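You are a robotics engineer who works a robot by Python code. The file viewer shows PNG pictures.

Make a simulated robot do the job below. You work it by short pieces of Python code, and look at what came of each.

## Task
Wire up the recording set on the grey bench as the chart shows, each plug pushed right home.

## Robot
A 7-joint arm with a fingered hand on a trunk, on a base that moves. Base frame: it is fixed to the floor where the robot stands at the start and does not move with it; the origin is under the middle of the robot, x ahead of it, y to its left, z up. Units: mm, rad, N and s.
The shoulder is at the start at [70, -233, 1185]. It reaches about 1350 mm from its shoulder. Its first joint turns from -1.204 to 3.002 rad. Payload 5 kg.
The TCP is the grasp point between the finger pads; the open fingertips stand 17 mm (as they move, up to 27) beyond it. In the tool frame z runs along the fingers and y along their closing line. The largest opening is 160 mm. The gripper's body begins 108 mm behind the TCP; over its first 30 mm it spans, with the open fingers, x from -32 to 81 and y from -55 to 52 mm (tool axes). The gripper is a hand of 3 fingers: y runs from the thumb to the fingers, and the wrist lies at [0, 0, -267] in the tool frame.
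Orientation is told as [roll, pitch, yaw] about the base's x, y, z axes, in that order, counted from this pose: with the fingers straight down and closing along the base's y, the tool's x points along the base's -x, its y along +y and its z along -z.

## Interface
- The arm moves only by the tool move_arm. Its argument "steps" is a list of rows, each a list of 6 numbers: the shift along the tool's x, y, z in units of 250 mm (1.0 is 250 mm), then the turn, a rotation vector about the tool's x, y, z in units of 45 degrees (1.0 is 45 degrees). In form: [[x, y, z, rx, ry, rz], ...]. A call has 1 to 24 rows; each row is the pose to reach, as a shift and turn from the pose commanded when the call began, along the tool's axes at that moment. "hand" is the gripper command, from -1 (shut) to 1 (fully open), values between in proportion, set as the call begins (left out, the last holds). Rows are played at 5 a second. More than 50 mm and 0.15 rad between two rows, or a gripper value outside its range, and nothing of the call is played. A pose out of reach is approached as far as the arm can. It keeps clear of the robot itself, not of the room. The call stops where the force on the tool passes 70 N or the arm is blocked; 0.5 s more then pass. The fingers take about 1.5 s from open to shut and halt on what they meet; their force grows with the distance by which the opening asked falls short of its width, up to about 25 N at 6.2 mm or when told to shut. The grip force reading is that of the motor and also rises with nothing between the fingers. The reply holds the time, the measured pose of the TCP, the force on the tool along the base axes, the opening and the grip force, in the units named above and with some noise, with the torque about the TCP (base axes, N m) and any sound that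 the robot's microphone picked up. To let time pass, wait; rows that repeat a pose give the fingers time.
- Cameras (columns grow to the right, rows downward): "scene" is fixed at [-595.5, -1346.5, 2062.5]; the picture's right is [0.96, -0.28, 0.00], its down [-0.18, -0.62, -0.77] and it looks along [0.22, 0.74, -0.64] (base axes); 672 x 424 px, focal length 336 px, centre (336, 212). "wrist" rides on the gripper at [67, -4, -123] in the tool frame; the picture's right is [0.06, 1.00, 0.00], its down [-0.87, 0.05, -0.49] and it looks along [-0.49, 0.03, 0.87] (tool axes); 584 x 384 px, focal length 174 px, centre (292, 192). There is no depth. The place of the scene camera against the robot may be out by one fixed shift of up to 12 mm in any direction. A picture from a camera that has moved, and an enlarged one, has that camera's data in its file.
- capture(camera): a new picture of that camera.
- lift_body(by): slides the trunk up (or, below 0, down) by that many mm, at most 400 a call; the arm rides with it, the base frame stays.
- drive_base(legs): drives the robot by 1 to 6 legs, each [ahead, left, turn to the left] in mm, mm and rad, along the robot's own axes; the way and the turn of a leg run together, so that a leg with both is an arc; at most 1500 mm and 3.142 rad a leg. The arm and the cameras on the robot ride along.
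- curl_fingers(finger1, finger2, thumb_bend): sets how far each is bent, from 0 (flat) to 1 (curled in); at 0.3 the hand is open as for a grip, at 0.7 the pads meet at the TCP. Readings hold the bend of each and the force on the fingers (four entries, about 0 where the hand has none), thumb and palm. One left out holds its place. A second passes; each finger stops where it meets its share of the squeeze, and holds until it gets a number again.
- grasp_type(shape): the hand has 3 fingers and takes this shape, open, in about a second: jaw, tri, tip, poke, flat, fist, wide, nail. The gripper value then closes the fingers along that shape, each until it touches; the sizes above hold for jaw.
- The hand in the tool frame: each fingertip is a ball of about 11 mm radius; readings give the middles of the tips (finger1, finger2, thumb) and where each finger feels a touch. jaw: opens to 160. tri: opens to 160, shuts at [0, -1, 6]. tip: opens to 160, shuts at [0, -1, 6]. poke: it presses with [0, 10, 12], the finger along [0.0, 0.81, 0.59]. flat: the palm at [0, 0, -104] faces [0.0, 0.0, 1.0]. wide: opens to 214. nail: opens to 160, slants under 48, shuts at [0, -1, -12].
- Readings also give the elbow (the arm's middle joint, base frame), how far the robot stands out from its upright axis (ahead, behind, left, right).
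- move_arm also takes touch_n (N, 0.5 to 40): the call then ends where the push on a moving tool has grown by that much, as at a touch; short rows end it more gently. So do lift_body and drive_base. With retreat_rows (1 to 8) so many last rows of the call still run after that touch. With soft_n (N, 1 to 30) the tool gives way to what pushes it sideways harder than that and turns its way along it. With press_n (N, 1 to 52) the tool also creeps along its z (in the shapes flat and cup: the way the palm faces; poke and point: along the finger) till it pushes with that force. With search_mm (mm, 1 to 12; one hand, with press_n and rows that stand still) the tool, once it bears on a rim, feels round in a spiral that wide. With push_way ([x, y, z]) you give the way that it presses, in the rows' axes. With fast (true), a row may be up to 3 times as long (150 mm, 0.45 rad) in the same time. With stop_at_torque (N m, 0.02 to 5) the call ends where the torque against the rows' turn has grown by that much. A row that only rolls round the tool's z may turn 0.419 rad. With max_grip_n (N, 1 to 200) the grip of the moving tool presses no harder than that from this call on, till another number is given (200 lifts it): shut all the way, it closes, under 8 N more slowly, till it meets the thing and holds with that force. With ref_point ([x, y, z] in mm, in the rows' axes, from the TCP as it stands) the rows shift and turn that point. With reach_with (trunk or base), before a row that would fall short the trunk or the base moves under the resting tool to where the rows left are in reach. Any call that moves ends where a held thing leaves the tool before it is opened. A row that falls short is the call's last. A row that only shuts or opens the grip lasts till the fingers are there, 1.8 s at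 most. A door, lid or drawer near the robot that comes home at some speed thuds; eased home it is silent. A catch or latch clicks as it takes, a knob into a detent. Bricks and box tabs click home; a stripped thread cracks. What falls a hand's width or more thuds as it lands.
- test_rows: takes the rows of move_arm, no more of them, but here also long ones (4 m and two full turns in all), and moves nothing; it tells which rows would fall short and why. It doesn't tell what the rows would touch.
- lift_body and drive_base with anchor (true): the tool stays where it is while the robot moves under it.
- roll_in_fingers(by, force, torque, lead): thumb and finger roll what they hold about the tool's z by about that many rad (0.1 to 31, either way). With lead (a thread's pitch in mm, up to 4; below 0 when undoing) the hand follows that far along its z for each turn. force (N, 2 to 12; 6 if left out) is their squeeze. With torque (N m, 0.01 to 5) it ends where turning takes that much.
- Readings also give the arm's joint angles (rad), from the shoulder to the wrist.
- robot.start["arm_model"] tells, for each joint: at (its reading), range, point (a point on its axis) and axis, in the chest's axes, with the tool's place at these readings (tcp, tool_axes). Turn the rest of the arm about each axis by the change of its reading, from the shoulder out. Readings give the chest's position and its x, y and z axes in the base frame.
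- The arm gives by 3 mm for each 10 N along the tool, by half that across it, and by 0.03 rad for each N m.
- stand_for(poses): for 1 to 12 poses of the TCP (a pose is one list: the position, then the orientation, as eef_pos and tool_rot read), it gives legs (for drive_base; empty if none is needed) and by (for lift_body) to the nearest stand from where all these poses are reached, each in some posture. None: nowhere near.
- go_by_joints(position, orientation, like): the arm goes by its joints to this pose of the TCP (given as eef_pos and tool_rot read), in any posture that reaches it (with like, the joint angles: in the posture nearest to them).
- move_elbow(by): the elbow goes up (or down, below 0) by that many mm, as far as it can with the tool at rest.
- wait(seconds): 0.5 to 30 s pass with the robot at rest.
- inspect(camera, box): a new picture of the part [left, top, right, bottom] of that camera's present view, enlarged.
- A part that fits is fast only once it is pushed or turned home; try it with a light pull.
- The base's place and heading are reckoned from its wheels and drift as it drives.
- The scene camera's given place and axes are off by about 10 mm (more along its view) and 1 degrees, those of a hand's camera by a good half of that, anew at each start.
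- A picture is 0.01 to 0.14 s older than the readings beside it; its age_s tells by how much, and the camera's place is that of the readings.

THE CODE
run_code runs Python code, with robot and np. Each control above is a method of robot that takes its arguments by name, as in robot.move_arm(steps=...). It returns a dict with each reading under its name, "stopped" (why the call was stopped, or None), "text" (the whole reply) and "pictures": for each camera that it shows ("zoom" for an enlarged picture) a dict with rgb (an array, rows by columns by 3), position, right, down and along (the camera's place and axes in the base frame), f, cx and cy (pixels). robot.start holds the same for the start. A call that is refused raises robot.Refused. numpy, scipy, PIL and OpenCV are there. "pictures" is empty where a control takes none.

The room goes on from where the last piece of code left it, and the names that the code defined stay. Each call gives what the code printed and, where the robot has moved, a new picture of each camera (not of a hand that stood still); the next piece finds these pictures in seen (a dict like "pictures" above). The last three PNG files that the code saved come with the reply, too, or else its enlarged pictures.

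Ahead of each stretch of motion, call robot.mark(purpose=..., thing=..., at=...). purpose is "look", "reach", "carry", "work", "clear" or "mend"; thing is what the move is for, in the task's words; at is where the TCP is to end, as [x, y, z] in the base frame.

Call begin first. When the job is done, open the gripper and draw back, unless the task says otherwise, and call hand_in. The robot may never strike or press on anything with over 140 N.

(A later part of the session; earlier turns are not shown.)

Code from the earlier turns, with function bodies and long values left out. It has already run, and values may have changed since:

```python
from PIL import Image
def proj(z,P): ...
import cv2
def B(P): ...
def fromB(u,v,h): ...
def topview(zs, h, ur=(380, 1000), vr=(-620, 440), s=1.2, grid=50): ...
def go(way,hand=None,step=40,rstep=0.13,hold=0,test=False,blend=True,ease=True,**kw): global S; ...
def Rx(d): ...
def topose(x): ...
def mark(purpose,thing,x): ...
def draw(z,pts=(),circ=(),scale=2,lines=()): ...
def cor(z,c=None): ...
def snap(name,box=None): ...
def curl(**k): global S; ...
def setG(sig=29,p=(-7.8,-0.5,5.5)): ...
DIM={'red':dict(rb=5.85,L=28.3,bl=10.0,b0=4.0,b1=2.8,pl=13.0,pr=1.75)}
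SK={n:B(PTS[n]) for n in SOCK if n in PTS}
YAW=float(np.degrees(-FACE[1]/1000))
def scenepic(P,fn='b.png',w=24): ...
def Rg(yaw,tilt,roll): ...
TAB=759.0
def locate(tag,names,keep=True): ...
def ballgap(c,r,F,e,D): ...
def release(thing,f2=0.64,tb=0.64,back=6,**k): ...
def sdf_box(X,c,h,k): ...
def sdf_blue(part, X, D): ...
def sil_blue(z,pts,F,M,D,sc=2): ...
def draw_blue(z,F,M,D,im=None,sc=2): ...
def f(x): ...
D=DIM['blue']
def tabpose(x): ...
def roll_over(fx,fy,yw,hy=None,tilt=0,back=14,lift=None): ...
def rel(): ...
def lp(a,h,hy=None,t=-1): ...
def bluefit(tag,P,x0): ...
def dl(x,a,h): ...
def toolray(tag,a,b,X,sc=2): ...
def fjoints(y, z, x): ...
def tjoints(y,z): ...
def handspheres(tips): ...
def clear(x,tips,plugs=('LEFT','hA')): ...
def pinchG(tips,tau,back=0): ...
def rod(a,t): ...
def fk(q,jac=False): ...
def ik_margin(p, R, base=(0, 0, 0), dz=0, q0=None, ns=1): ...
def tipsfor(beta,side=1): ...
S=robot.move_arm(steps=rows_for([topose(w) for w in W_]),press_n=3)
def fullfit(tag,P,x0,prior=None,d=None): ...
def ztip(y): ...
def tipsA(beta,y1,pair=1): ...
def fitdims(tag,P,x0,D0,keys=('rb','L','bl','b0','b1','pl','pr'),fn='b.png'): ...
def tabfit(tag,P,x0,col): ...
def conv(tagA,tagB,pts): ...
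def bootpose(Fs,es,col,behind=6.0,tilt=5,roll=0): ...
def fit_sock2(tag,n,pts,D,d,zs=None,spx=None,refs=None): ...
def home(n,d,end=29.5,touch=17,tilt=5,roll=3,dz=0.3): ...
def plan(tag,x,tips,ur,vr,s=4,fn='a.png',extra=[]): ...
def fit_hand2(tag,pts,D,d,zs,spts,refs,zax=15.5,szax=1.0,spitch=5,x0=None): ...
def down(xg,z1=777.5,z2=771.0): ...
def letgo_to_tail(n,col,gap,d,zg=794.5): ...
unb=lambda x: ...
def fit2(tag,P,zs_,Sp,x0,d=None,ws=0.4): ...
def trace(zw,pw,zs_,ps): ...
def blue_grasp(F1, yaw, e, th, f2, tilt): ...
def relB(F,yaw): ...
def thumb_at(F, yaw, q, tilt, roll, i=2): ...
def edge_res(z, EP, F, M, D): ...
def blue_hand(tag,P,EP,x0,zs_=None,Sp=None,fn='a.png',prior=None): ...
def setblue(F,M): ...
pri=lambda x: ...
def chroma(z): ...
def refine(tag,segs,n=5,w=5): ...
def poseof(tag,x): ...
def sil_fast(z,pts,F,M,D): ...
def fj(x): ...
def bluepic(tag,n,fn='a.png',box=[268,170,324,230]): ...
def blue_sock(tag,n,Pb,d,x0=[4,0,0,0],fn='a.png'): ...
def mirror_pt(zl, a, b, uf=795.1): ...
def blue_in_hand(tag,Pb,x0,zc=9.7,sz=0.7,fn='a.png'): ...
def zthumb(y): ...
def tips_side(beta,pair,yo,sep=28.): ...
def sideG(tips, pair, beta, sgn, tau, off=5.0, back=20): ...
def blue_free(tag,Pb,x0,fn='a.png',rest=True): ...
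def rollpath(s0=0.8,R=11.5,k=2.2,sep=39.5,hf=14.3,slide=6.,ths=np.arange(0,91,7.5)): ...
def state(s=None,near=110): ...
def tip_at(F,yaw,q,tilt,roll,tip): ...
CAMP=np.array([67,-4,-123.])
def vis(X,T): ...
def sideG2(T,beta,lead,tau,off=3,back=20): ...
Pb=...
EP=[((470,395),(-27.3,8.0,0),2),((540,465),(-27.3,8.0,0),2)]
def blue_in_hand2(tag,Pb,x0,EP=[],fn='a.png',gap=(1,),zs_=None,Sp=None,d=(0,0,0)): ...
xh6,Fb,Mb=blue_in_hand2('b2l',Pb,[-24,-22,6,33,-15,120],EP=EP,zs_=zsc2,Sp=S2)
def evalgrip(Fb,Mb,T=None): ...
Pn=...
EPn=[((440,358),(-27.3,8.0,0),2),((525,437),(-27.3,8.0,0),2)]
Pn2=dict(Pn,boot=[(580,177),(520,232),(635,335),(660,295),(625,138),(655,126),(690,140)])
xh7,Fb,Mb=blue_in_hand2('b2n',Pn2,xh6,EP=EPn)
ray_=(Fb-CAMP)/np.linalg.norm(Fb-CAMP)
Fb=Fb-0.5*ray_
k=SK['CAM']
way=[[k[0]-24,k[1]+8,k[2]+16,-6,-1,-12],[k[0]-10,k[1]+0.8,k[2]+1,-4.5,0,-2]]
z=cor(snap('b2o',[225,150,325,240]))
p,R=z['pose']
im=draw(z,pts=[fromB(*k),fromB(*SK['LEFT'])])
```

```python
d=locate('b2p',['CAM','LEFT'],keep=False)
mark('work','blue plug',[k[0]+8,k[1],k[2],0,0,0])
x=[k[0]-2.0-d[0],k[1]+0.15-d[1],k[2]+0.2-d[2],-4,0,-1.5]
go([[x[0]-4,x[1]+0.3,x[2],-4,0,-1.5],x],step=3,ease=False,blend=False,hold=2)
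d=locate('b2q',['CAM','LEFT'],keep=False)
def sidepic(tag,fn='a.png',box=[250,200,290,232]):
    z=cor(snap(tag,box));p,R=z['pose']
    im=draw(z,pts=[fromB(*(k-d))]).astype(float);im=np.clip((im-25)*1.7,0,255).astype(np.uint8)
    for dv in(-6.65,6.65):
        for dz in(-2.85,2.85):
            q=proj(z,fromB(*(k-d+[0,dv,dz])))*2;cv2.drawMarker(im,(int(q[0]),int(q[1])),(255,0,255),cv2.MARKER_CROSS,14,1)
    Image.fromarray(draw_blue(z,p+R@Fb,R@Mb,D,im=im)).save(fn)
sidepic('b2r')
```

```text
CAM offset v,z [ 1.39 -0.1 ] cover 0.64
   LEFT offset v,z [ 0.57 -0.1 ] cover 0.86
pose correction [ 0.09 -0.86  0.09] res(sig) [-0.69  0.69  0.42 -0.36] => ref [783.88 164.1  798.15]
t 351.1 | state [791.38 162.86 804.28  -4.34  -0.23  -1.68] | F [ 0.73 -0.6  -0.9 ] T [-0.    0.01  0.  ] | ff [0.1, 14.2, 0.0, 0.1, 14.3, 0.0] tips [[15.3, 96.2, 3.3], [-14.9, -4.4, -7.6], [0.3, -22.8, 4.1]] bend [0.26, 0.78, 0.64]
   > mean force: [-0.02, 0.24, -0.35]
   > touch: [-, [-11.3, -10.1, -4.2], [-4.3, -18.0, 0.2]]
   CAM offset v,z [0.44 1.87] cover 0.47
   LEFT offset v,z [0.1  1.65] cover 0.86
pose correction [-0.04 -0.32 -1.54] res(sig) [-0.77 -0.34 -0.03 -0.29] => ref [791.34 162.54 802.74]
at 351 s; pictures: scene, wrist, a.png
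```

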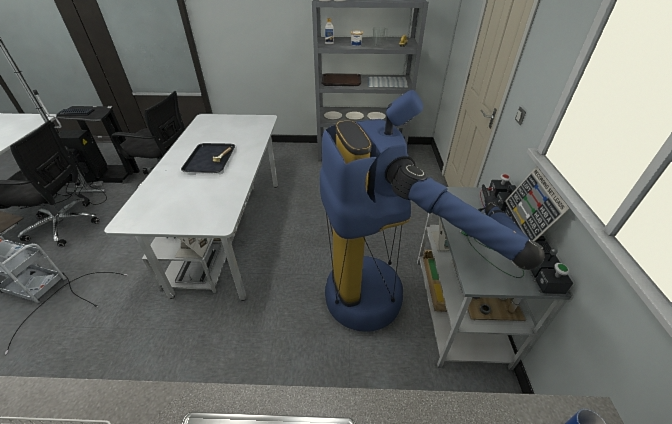

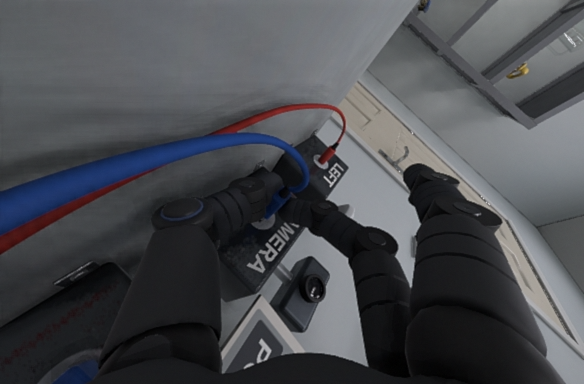

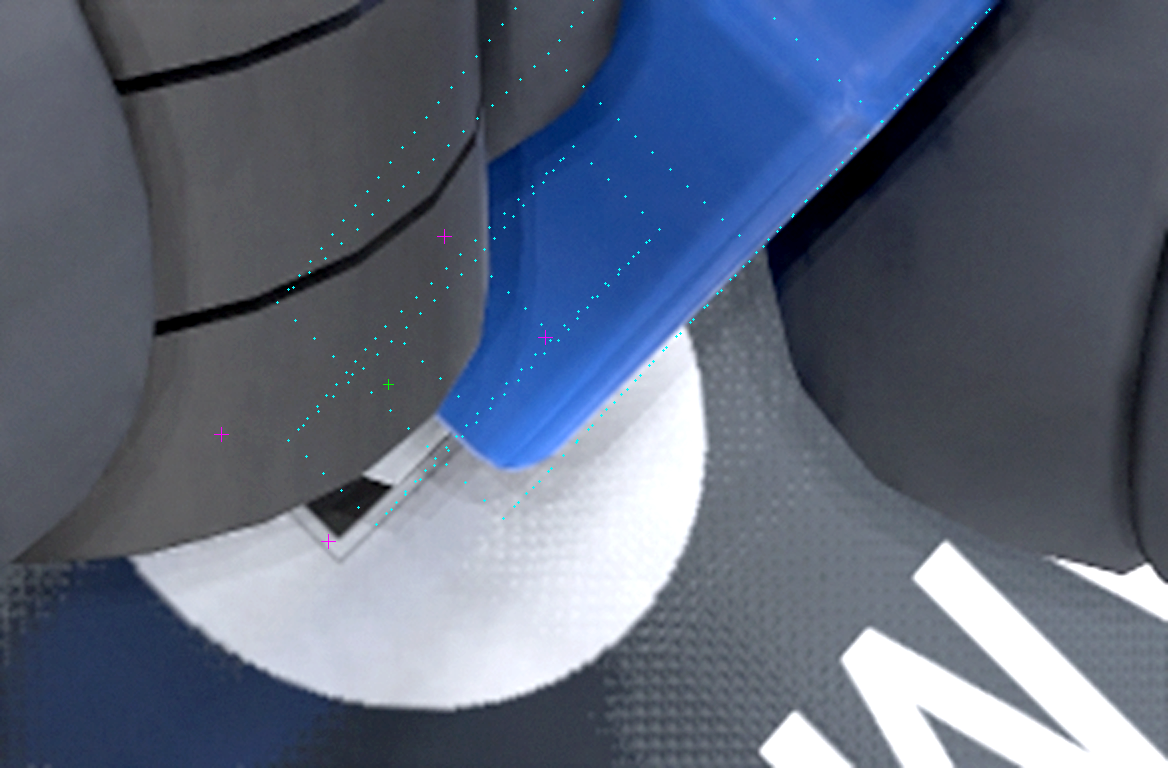

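```python
x=state(near=0);a=x.copy();a[:3]+=[1.8,1.0,-1.1];a[3:]=[-4,0,-1.5];b=a.copy();b[:3]+=[5.5,-0.3,0]
go([a,b],step=1.0,ease=False,blend=False,touch_n=4.5)
d=locate('b2s',['CAM','LEFT'],keep=False)
sidepic('b2t')
```

```text
t 352.9 | state [797.81 162.94 801.2   -3.83   0.25  -1.49] | F [-4.02  0.04  1.  ] T [ 0.    0.   -0.04] | ff [0.0, 15.1, 0.1, 0.1, 14.2, 0.0] tips [[15.3, 96.2, 3.3], [-14.9, -4.4, -7.6], [0.3, -22.8, 4.1]] bend [0.26, 0.78, 0.64]
   > touch: [-, [-10.7, -9.3, -3.2], [-3.4, -17.2, -0.3]]
   CAM offset v,z [-1.11  0.06] cover 0.47
   LEFT offset v,z [-2.06  0.26] cover 0.86
pose correction [-0.69  0.57 -0.1 ] res(sig) [ 0.26 -0.    0.09 -0.47] => ref [797.12 163.5  801.1 ]
at 353 s; pictures: scene, wrist, a.png
```

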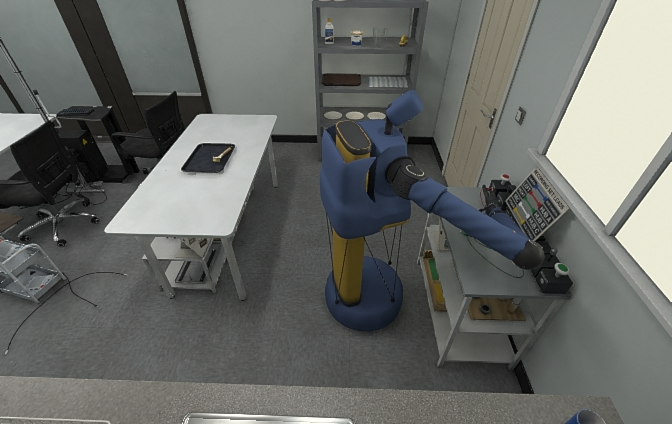

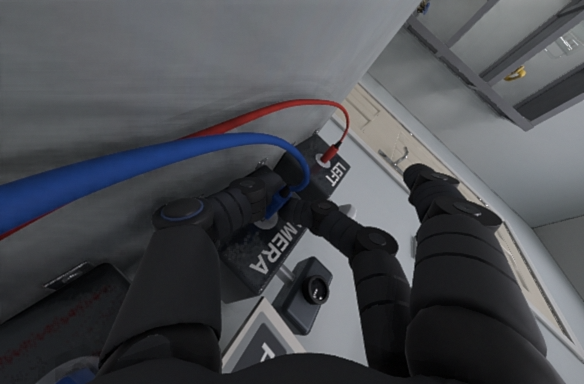

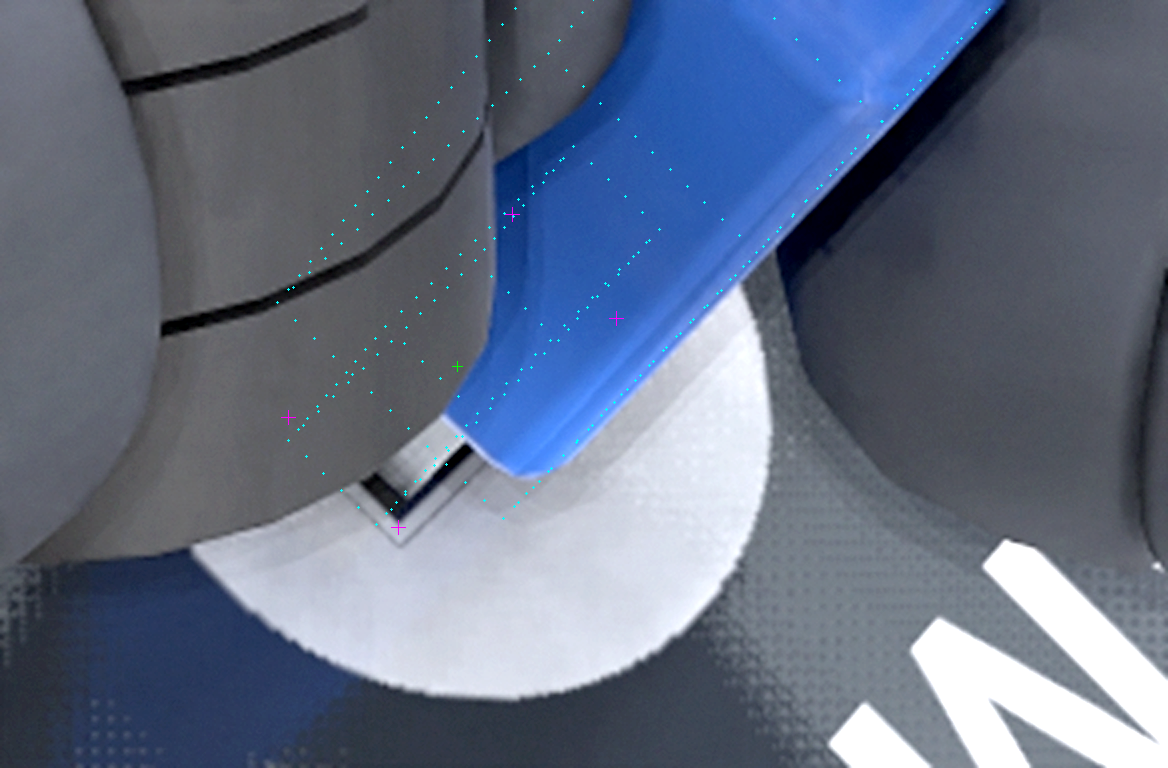

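```python
x=state(near=0);a=x.copy();a[:3]+=[3.5,-0.4,0.2];b=x.copy();b[:3]+=[10.5,-1.3,0.2]
go([a,b],step=1.6,ease=False,blend=False,touch_n=14)
sidepic('b2u',box=[250,180,310,232])
```

```text
t 354.5 | state [804.71 163.05 800.51  -3.99   0.03  -1.54] | F [-12.74   0.95   1.8 ] T [ 0.    0.02 -0.16] | ff [0.1, 15.8, 0.0, 0.0, 14.8, 0.0] tips [[15.3, 96.2, 3.3], [-14.6, -1.7, -6.3], [0.1, -21.1, 2.9]] bend [0.26, 0.77, 0.64]
   > touch: [-, [-10.5, -7.6, -3.9], [-3.9, -16.4, -0.3]]
at 355 s; pictures: scene, wrist, a.png
```

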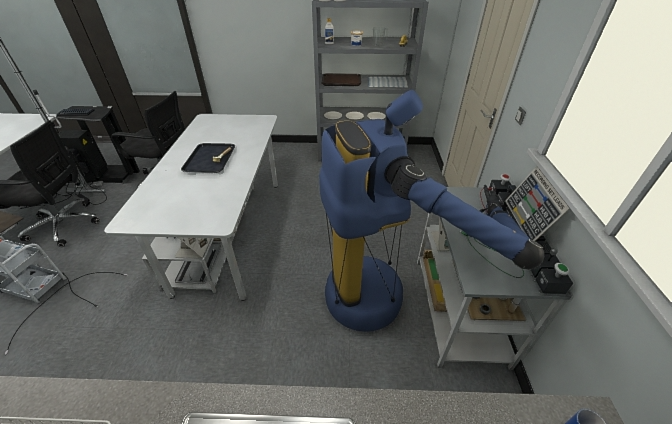

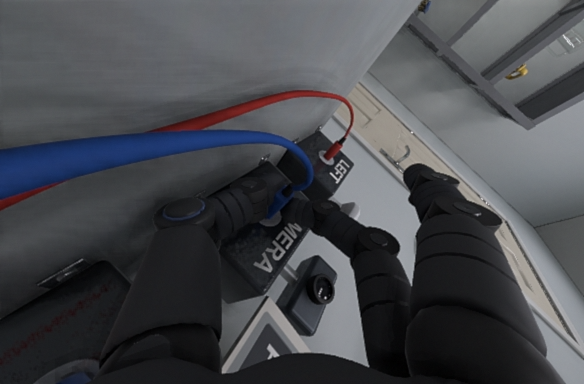

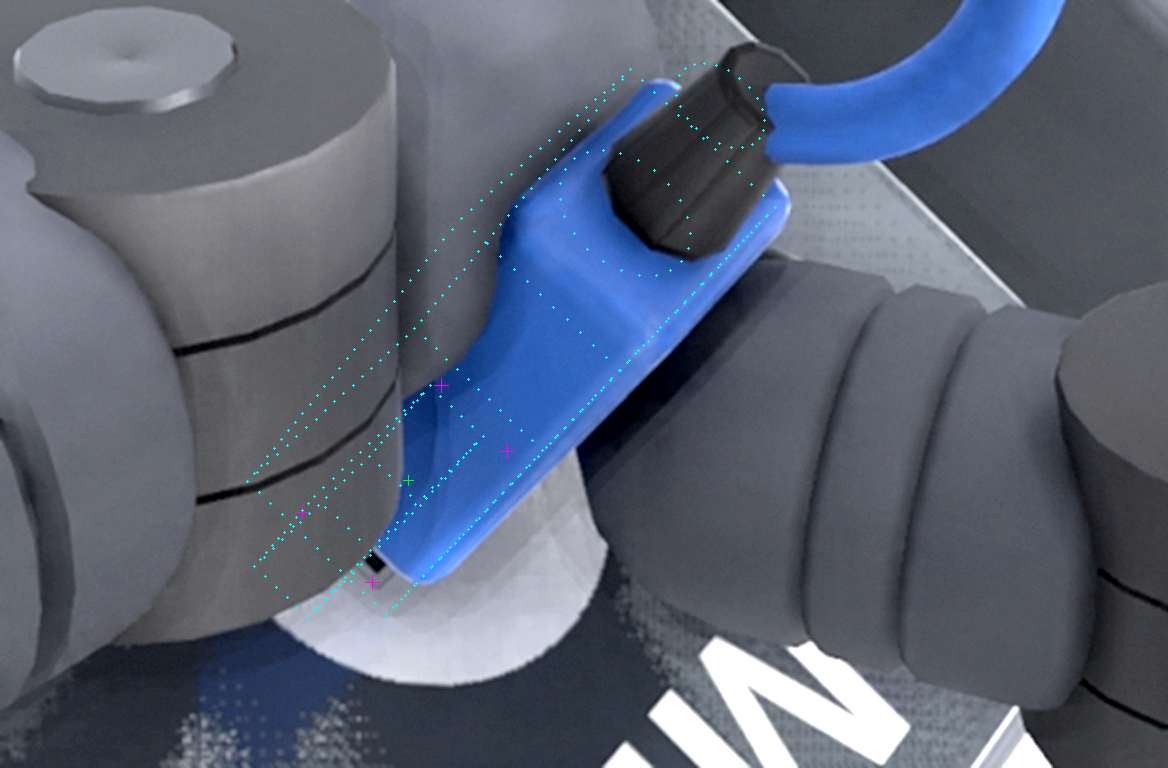

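```python
x=state(near=0);b=x.copy();b[:3]+=[5,-0.2,0.0]
print(clear(list(x+np.r_[d,0,0,0]-[0,0,0,0,0,0]),S['fingertips'],plugs=('hCAM',)))
go([b],step=1.25,ease=False,blend=False,touch_n=8)
sidepic('b2v',box=[250,180,310,232])
```

```text
{'table': (5.6, 'th2'), 'box': (7.1, 'th1'), 'hCAM': (1.7, 'th2'), 'chart': (37.0, 'palm')}
t 356.2 | state [805.04 163.03 801.95  -3.89  -0.14  -1.52] | F [-4.96  0.99 -0.6 ] T [-0.01  0.04 -0.05] | ff [0.1, 14.9, 0.0, 0.0, 15.4, 0.1] tips [[15.3, 96.2, 3.3], [-14.6, -1.7, -6.3], [0.1, -21.1, 2.9]] bend [0.26, 0.77, 0.64]
   > touch: [-, [-10.3, -7.3, -3.6], [-4.0, -14.7, 1.3]]
   > heard: snap
   > stopped in row 5: the force on the tool changed by as much as was asked; the commanded pose now lies on the row's line, as far along as the tool got
at 356 s; pictures: scene, wrist, a.png
```

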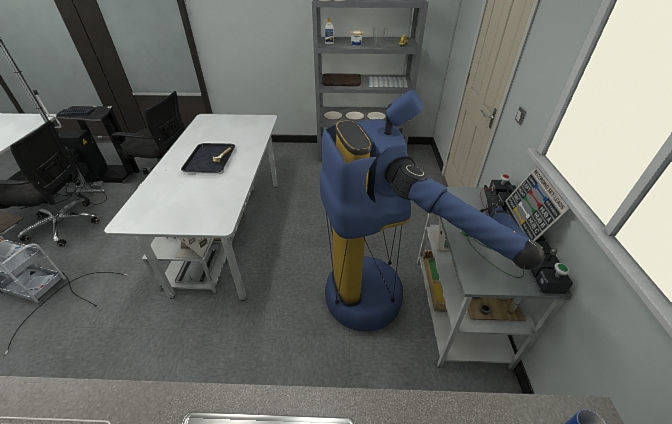

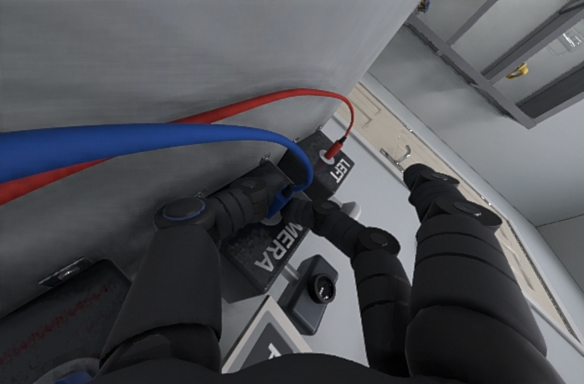

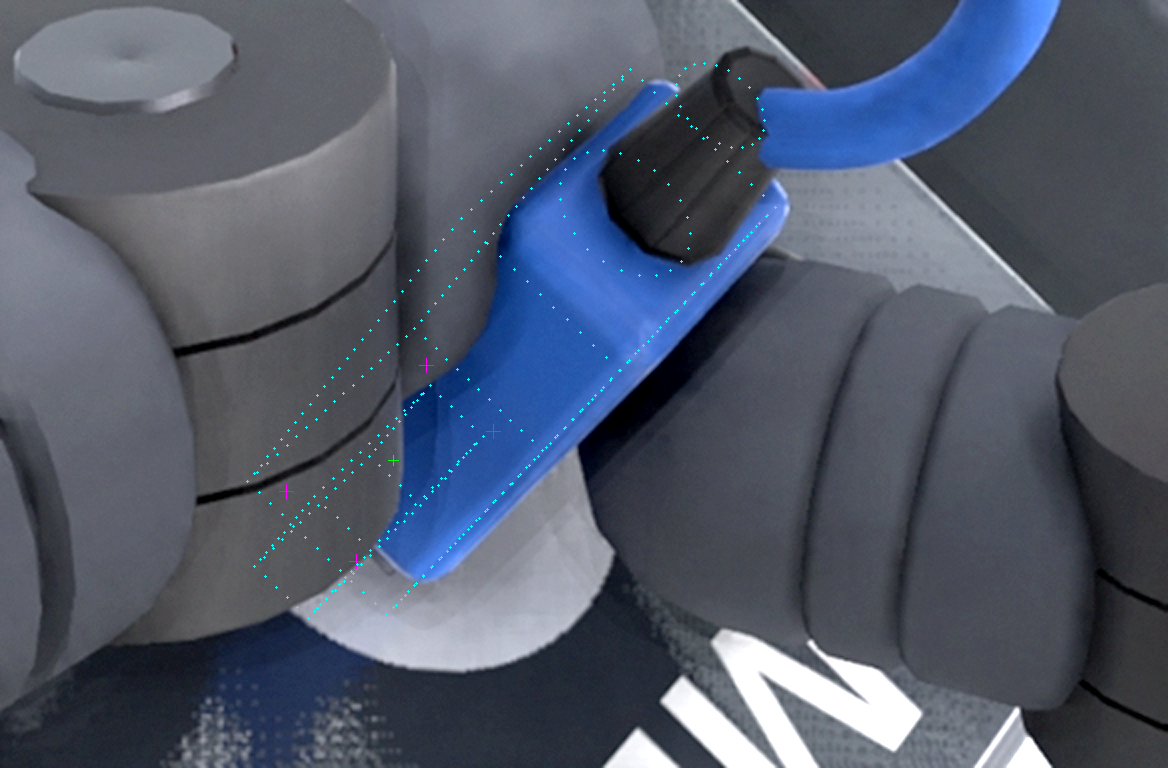

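```python
x=state(near=0);b=x.copy();b[:3]+=[3.5,0,0.0]
go([b],step=1.2,ease=False,blend=False,touch_n=10)
sidepic('b2w',box=[250,180,310,232])
```

```text
t 357.1 | state [806.39 164.09 801.1   -3.87  -0.    -1.38] | F [-15.22  -2.08  -3.4 ] T [ 0.03  0.08 -0.15] | ff [0.0, 14.3, 0.1, 0.1, 17.9, 0.0] tips [[15.3, 96.2, 3.3], [-15.7, -2.6, -8.0], [0.1, -21.1, 2.9]] bend [0.26, 0.77, 0.64]
   > touch: [-, [-11.3, -8.1, -3.8], [-3.8, -16.5, 0.0]]
at 357 s; pictures: scene, wrist, a.png
```

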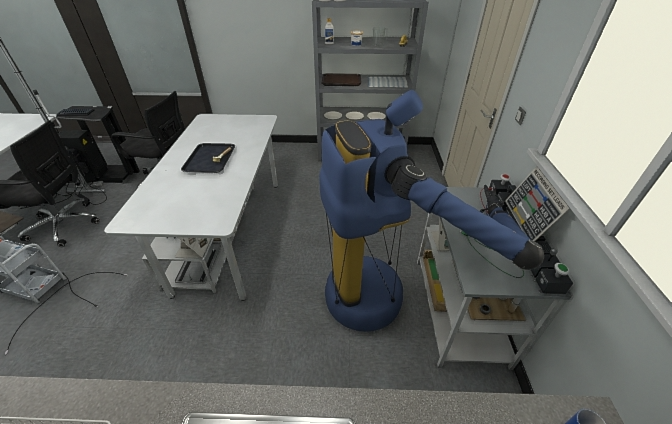

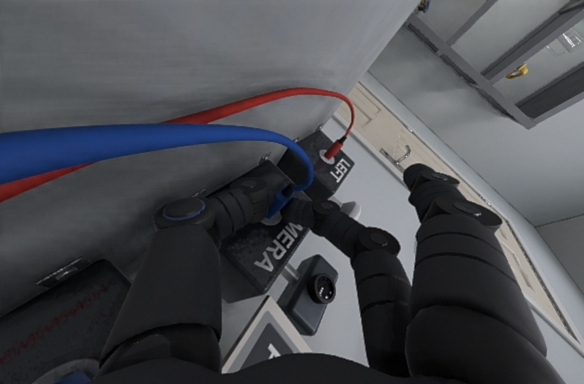

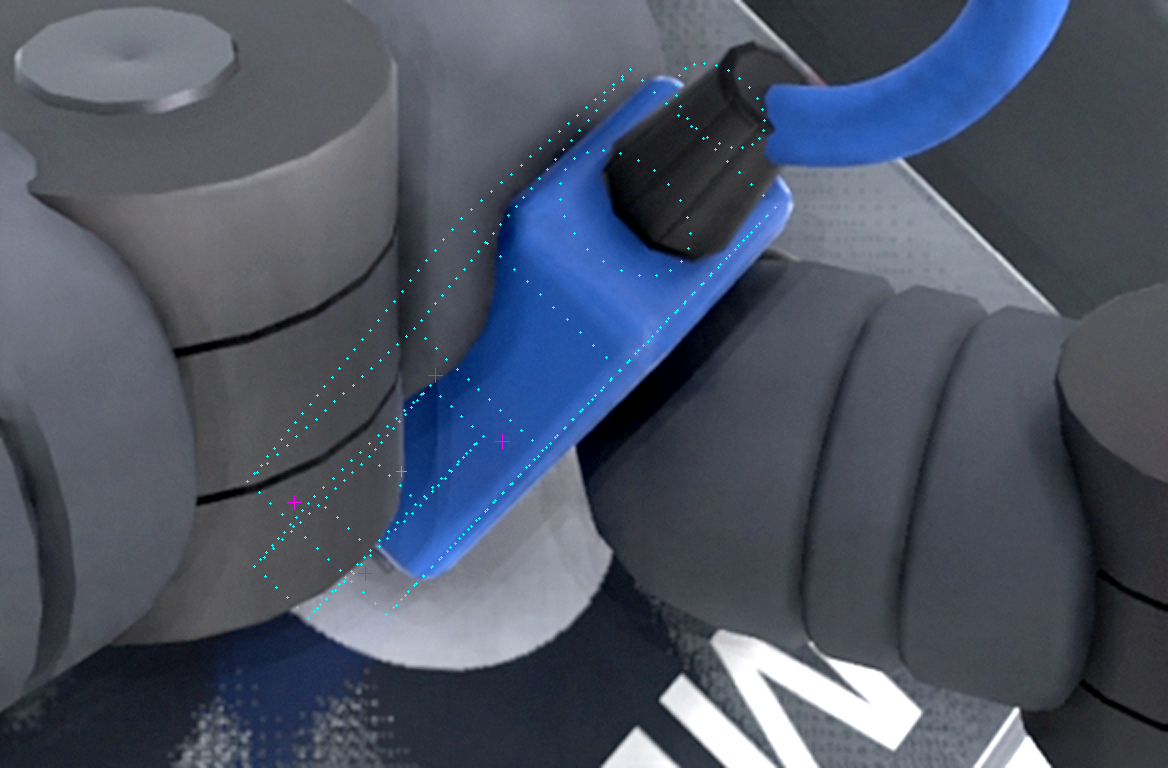

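```python
x=state(near=0);mark('clear','blue plug',[740,130,860,0,0,-60])
a=x.copy();a[0]-=4.2;go([a],step=5,ease=False)
curl(finger2=0.68,thumb_bend=0.64)
x=state(near=0);b=x.copy();b[:3]+=[-7,-10,-0.8];b[3]-=3;c=x.copy();c[:3]+=[-19,-31,0.5];c[3]-=9;c[5]-=3
for w in(b,c):print(clear(list(w),S['fingertips'],plugs=('hCAM','CAM')))
go([b,c],step=6,ease=False,blend=False,touch_n=6)
d=locate('b2x',['CAM','LEFT'],keep=False)
z=cor(snap('b2y',[250,150,340,225]));z['position']=z['position']+fromB(*d)
Image.fromarray(draw_blue(z,fromB(*SK['CAM']),Rg(YAW,0,0),D)).save('a.png')
```

```text
t 357.6 | state [805.45 163.3  802.    -3.96   0.02  -1.47] | F [-5.22 -0.78 -0.9 ] T [ 0.03  0.05 -0.08] | ff [0.0, 14.8, 0.0, 0.0, 16.2, 0.0] tips [[15.3, 96.2, 3.3], [-15.1, -2.7, -6.0], [0.1, -21.1, 2.9]] bend [0.26, 0.77, 0.64]
   > touch: [-, [-10.6, -7.8, -4.1], [-4.5, -15.6, 0.5]]
t 358.9 | state [807.37 164.51 800.57  -3.8    0.13  -1.41] | F [ 0.38 -0.51 -1.  ] T [ 0.    0.05 -0.03] | ff [0.1, 0.0, 0.1, 0.0, 2.3, 0.1] tips [[15.3, 96.2, 3.3], [-15.6, 14.5, 6.1], [-0.3, -22.7, 3.8]] bend [0.26, 0.68, 0.64]
   > mean force: [-1.6, 0.06, -1.13]
   > touch: [-, -, [-6.7, -16.7, -3.1]]
{'table': (4.4, 'th2'), 'box': (10.2, 'th0'), 'hCAM': (2.1, 'th2'), 'CAM': (-4.8, 'th0'), 'chart': (46.3, 'palm')}
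{'table': (9.0, 'th2'), 'box': (21.5, 'th0'), 'hCAM': (5.3, 'th2'), 'CAM': (1.4, 'f20'), 'chart': (54.6, 'palm')}
t 360.7 | state [786.59 131.32 802.29 -12.67   0.11  -4.05] | F [-0.09 -0.03 -0.6 ] T [-0.02 -0.02 -0.01] | ff [0.0, 0.0, 0.1, 0.1, 0.0, 0.1] tips [[15.3, 96.2, 3.3], [-15.6, 14.5, 6.1], [0.1, -24.1, 5.3]] bend [0.26, 0.68, 0.64]
   CAM offset v,z [-1.36  0.57] cover 0.58
   LEFT offset v,z [-1.47  0.54] cover 0.86
pose correction [-0.49  0.72 -0.43] res(sig) [ 0.32 -0.55 -0.08 -0.12] => ref [786.1  132.04 801.85]
at 361 s; pictures: scene, wrist, a.png
```

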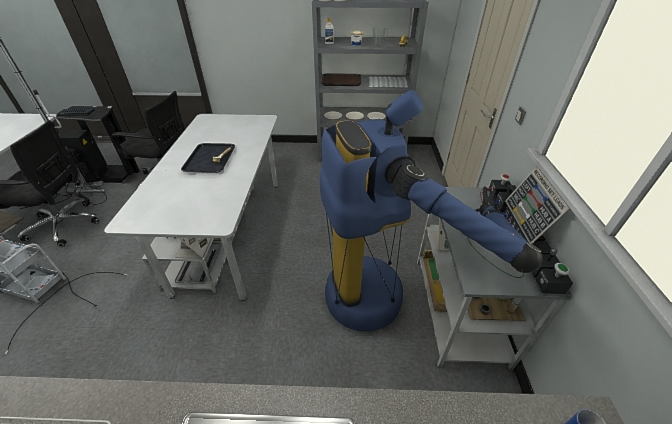

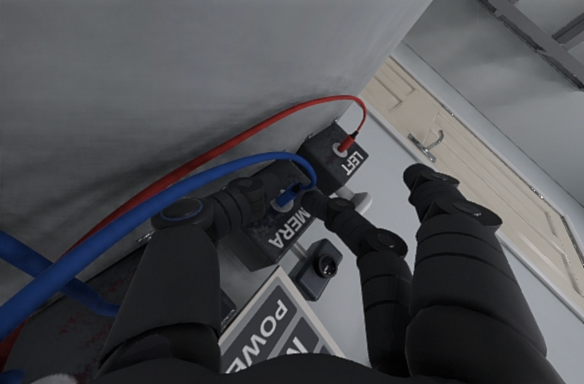

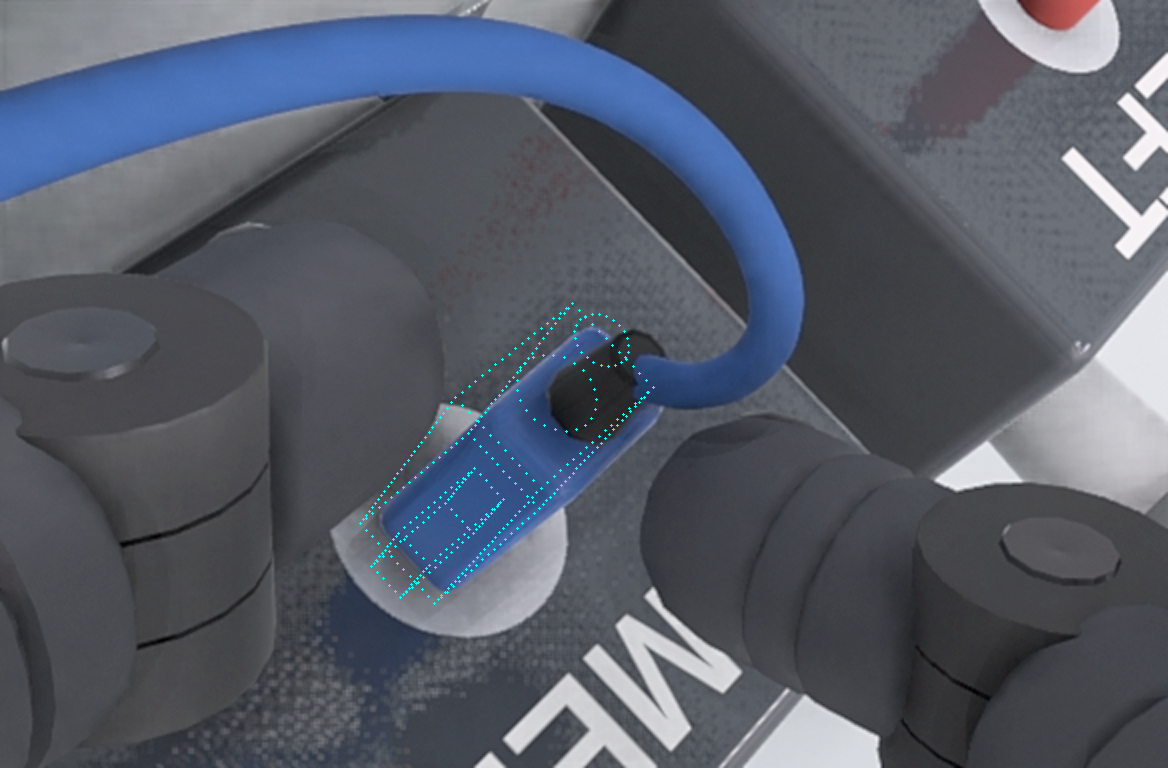

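```python
setG(33,(-7.7,-0.3,5.4));x=state(near=0);print(x)
way=[[x[0]-2,x[1]-3,x[2]+45,x[3],x[4],x[5]-4],[725,110,885,5,10,35],[670,50,885,70,2,8],[640,10,865,135,0,0]]
for w in way:print(clear(w,S['fingertips'],plugs=('hCAM','CAM')))
mark('reach','yellow plug',way[-1])
go(way,step=35,rstep=0.14,hold=1)
print('elbow',B(np.array(S['elbow'])),S['joint angles'])
z=snap('y1');Image.fromarray(topview([cor(z)],TAB+6,ur=(520,810),vr=(-200,180),s=2.8,grid=20)).save('a.png')
zs=scenepic([700,10,780],'b.png',w=34)
```

```text
[757.83 153.16 808.68 -20.03  10.89  65.6 ]
{'table': (60.0, 'th2'), 'box': (24.6, 'th0'), 'hCAM': (23.5, 'th2'), 'CAM': (21.8, 'th0'), 'chart': (27.7, 'th0')}
{'table': (101.2, 'th0'), 'box': (59.5, 'th0'), 'hCAM': (68.8, 'th0'), 'CAM': (83.1, 'th0'), 'chart': (54.5, 'th1')}
{'table': (111.0, 'th0'), 'box': (93.9, 'th1'), 'chart': (76.8, 'th1'), 'hCAM': (78.3, 'th0'), 'CAM': (131.0, 'th0')}
{'table': (94.1, 'th0'), 'box': (133.2, 'th0'), 'chart': (109.2, 'cam'), 'hCAM': (96.8, 'th0'), 'CAM': (154.0, 'th1')}
t 366.3 | state [640.69   6.97 864.53 135.04  -0.33   0.1 ] | F [0.06 0.44 0.7 ] T [ 0.02  0.02 -0.01] | ff [0.1, 0.0, 0.1, 0.0, 0.1, 0.1] tips [[15.3, 96.2, 3.3], [-15.6, 14.5, 6.1], [0.1, -24.1, 5.3]] bend [0.26, 0.68, 0.64]
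elbow [ 633.89 -396.62 1370.6 ] [2.021, 0.712, -2.061, 2.194, -1.234, 0.161, -1.187]
at 366 s; pictures: scene, wrist, a.png, b.png
```

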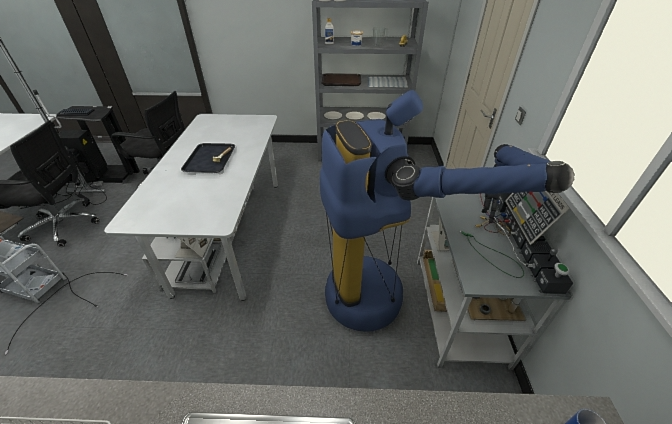

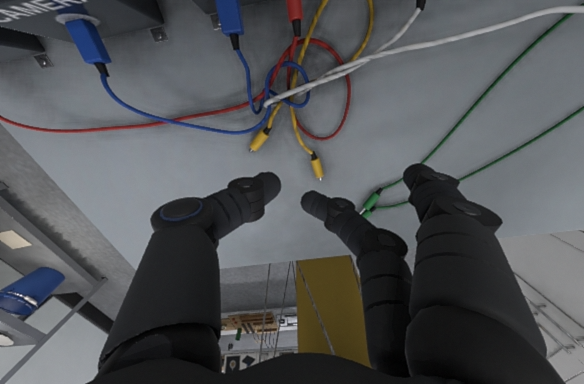

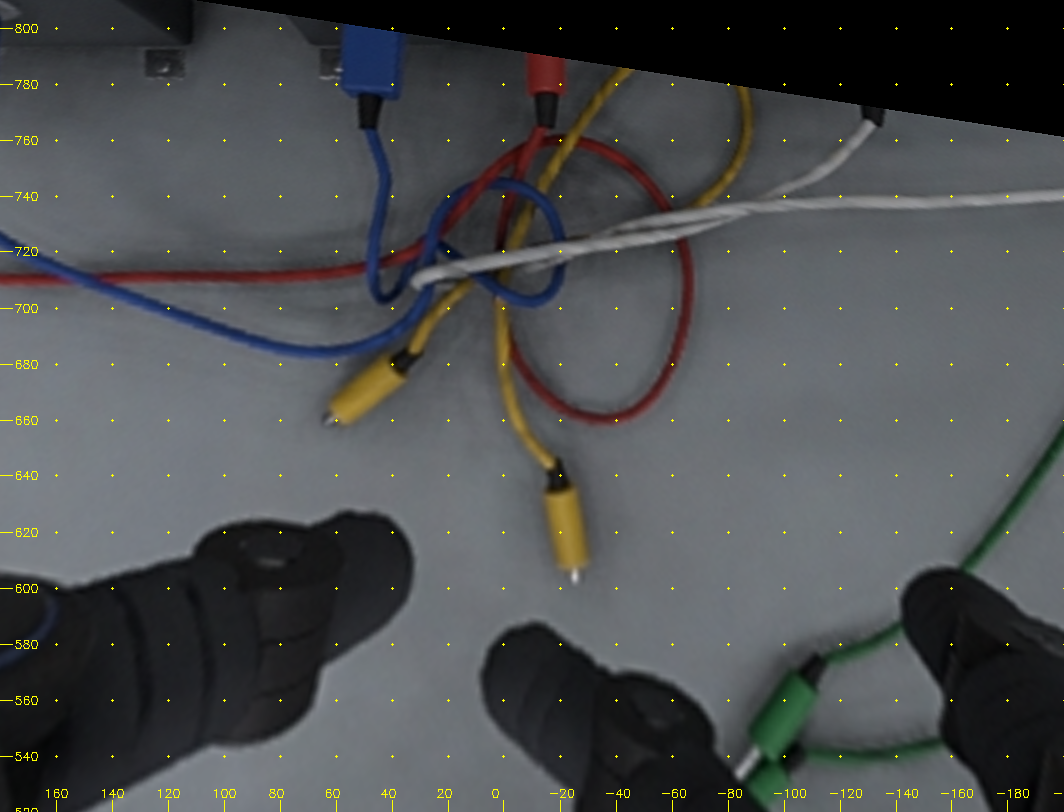

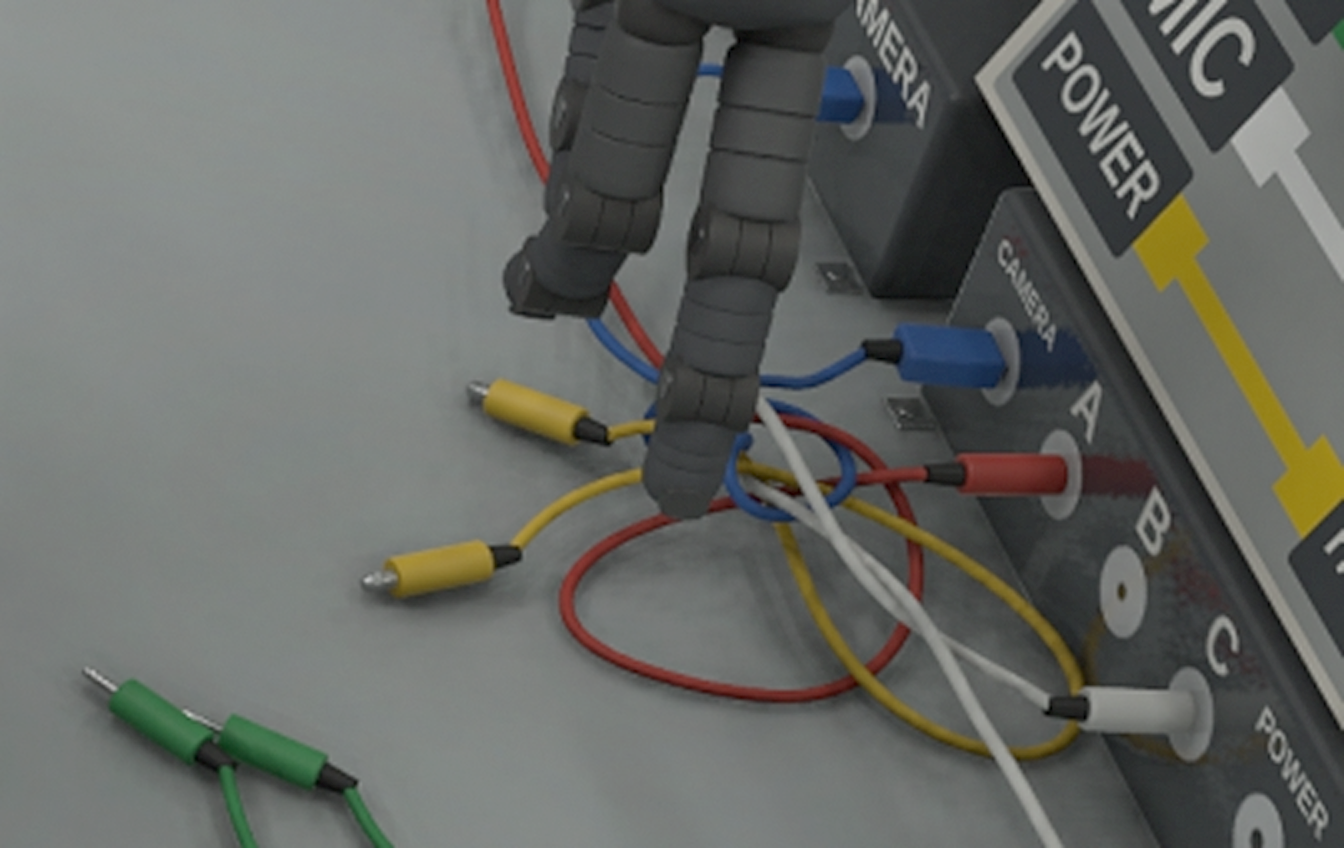

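```python
print(state())
r=robot.capture(camera='wrist'); 
from PIL import Image
Image.fromarray(r['pictures']['wrist']['rgb']).resize((1168,768),Image.LANCZOS).save('w.png')
r=robot.capture(camera='scene'); 
Image.fromarray(r['pictures']['scene']['rgb']).resize((1344,848),Image.LANCZOS).save('s.png')
import inspect as _i
```

```text
[640.69   6.97 864.53 135.04  -0.33   0.1 ]
at 366 s; pictures: w.png, s.png
```

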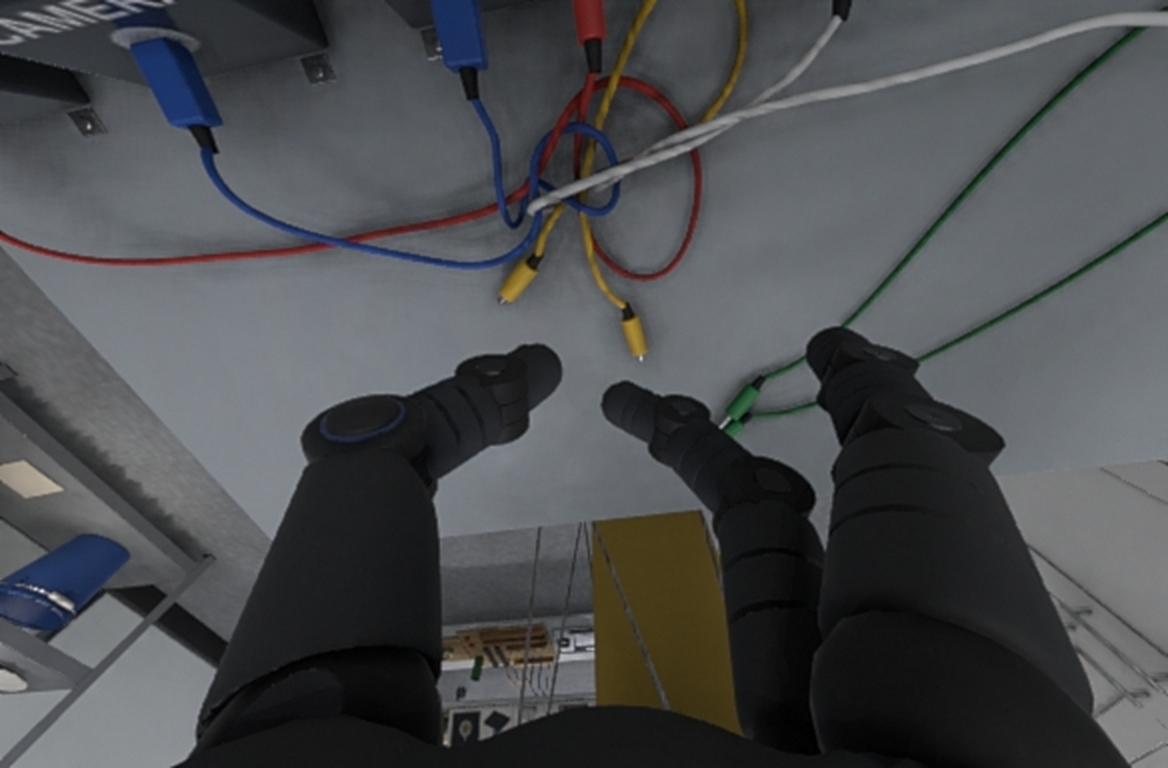

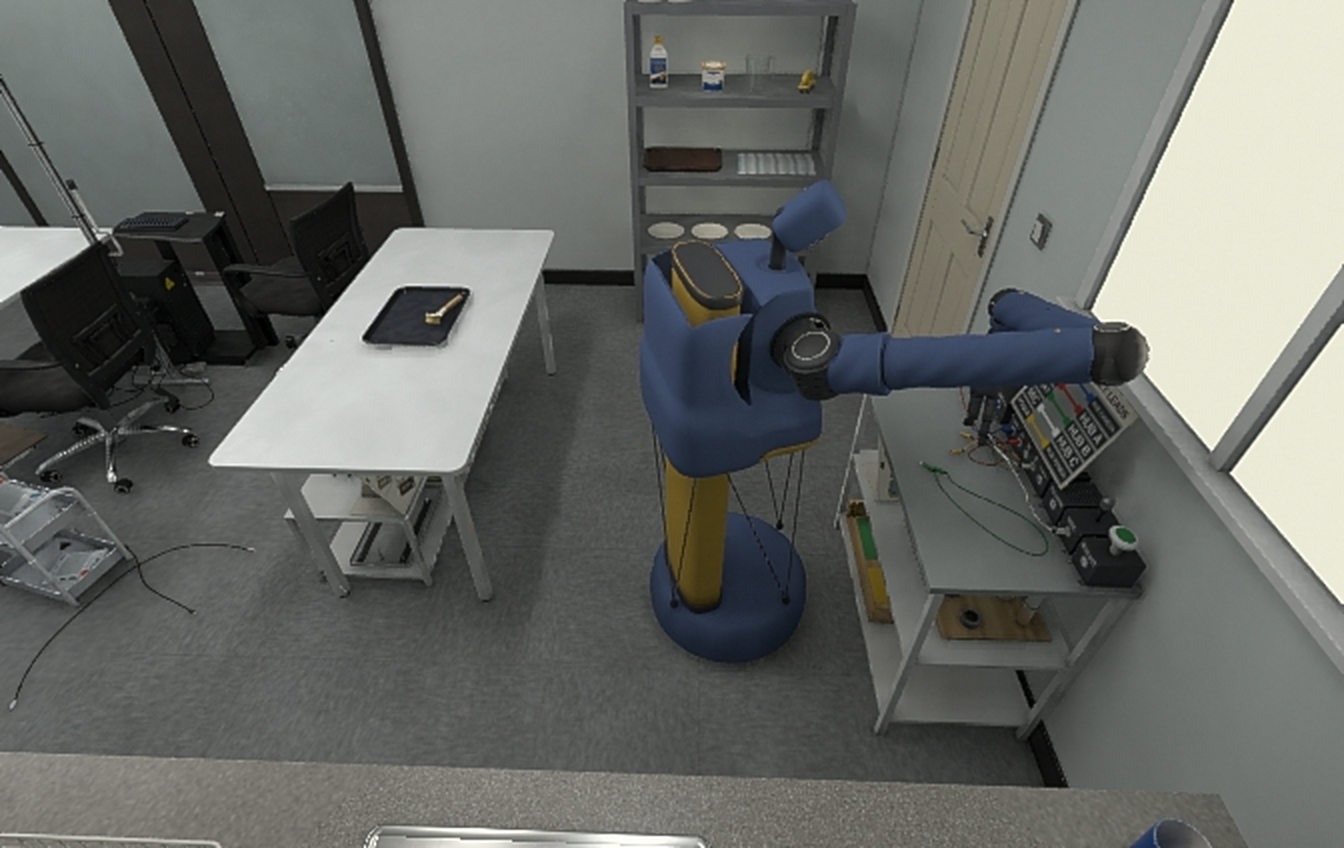

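```python
print(DIM)
z=snap('k1',[240,20,380,150]);Image.fromarray(draw(z,scale=2)).save('a.png');print(z['rgb'].shape)
```

```text
{'red': {'rb': 5.85, 'L': 28.4, 'bl': 10.0, 'b0': 3.9, 'b1': 2.55, 'pl': 13.1, 'pr': 1.75}, 'blue': {'L': 27.9, 'w': 17.0, 't': 11.0, 'bl': 9.9, 'b0': 3.9, 'b1': 2.55, 'pl': 9.0, 'pw': 12.0, 'pt': 4.5, 'k': 2.2, 'rb': 5.0}, 'white': {'rb': 5.85, 'L': 28.4, 'bl': 10.0, 'b0': 3.9, 'b1': 2.55, 'pl': 13.1, 'pr': 1.75}, 'yellow': {'rb': 5.85, 'L': 28.4, 'bl': 10.0, 'b0': 3.9, 'b1': 2.55, 'pl': 9.0, 'pr': 2.7}}
(384, 584, 3)
at 366 s; pictures: a.png
```

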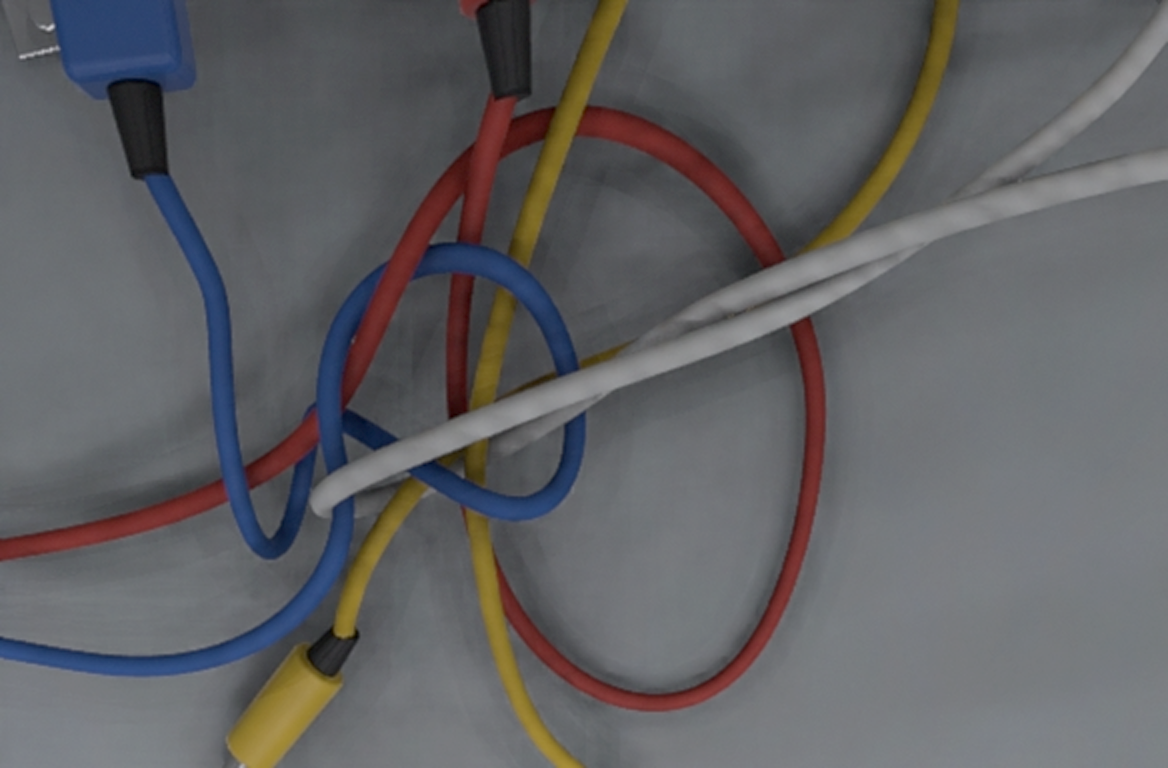

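```python
z=snap('k2',[270,70,330,120]);Image.fromarray(draw(z,scale=2)).save('a.png')
z=snap('k3',[310,40,370,90]);Image.fromarray(draw(z,scale=2)).save('b.png')
zs=scenepic([725,-20,780],'c.png',w=30)
```

```text
at 366 s; pictures: a.png, b.png, c.png
```

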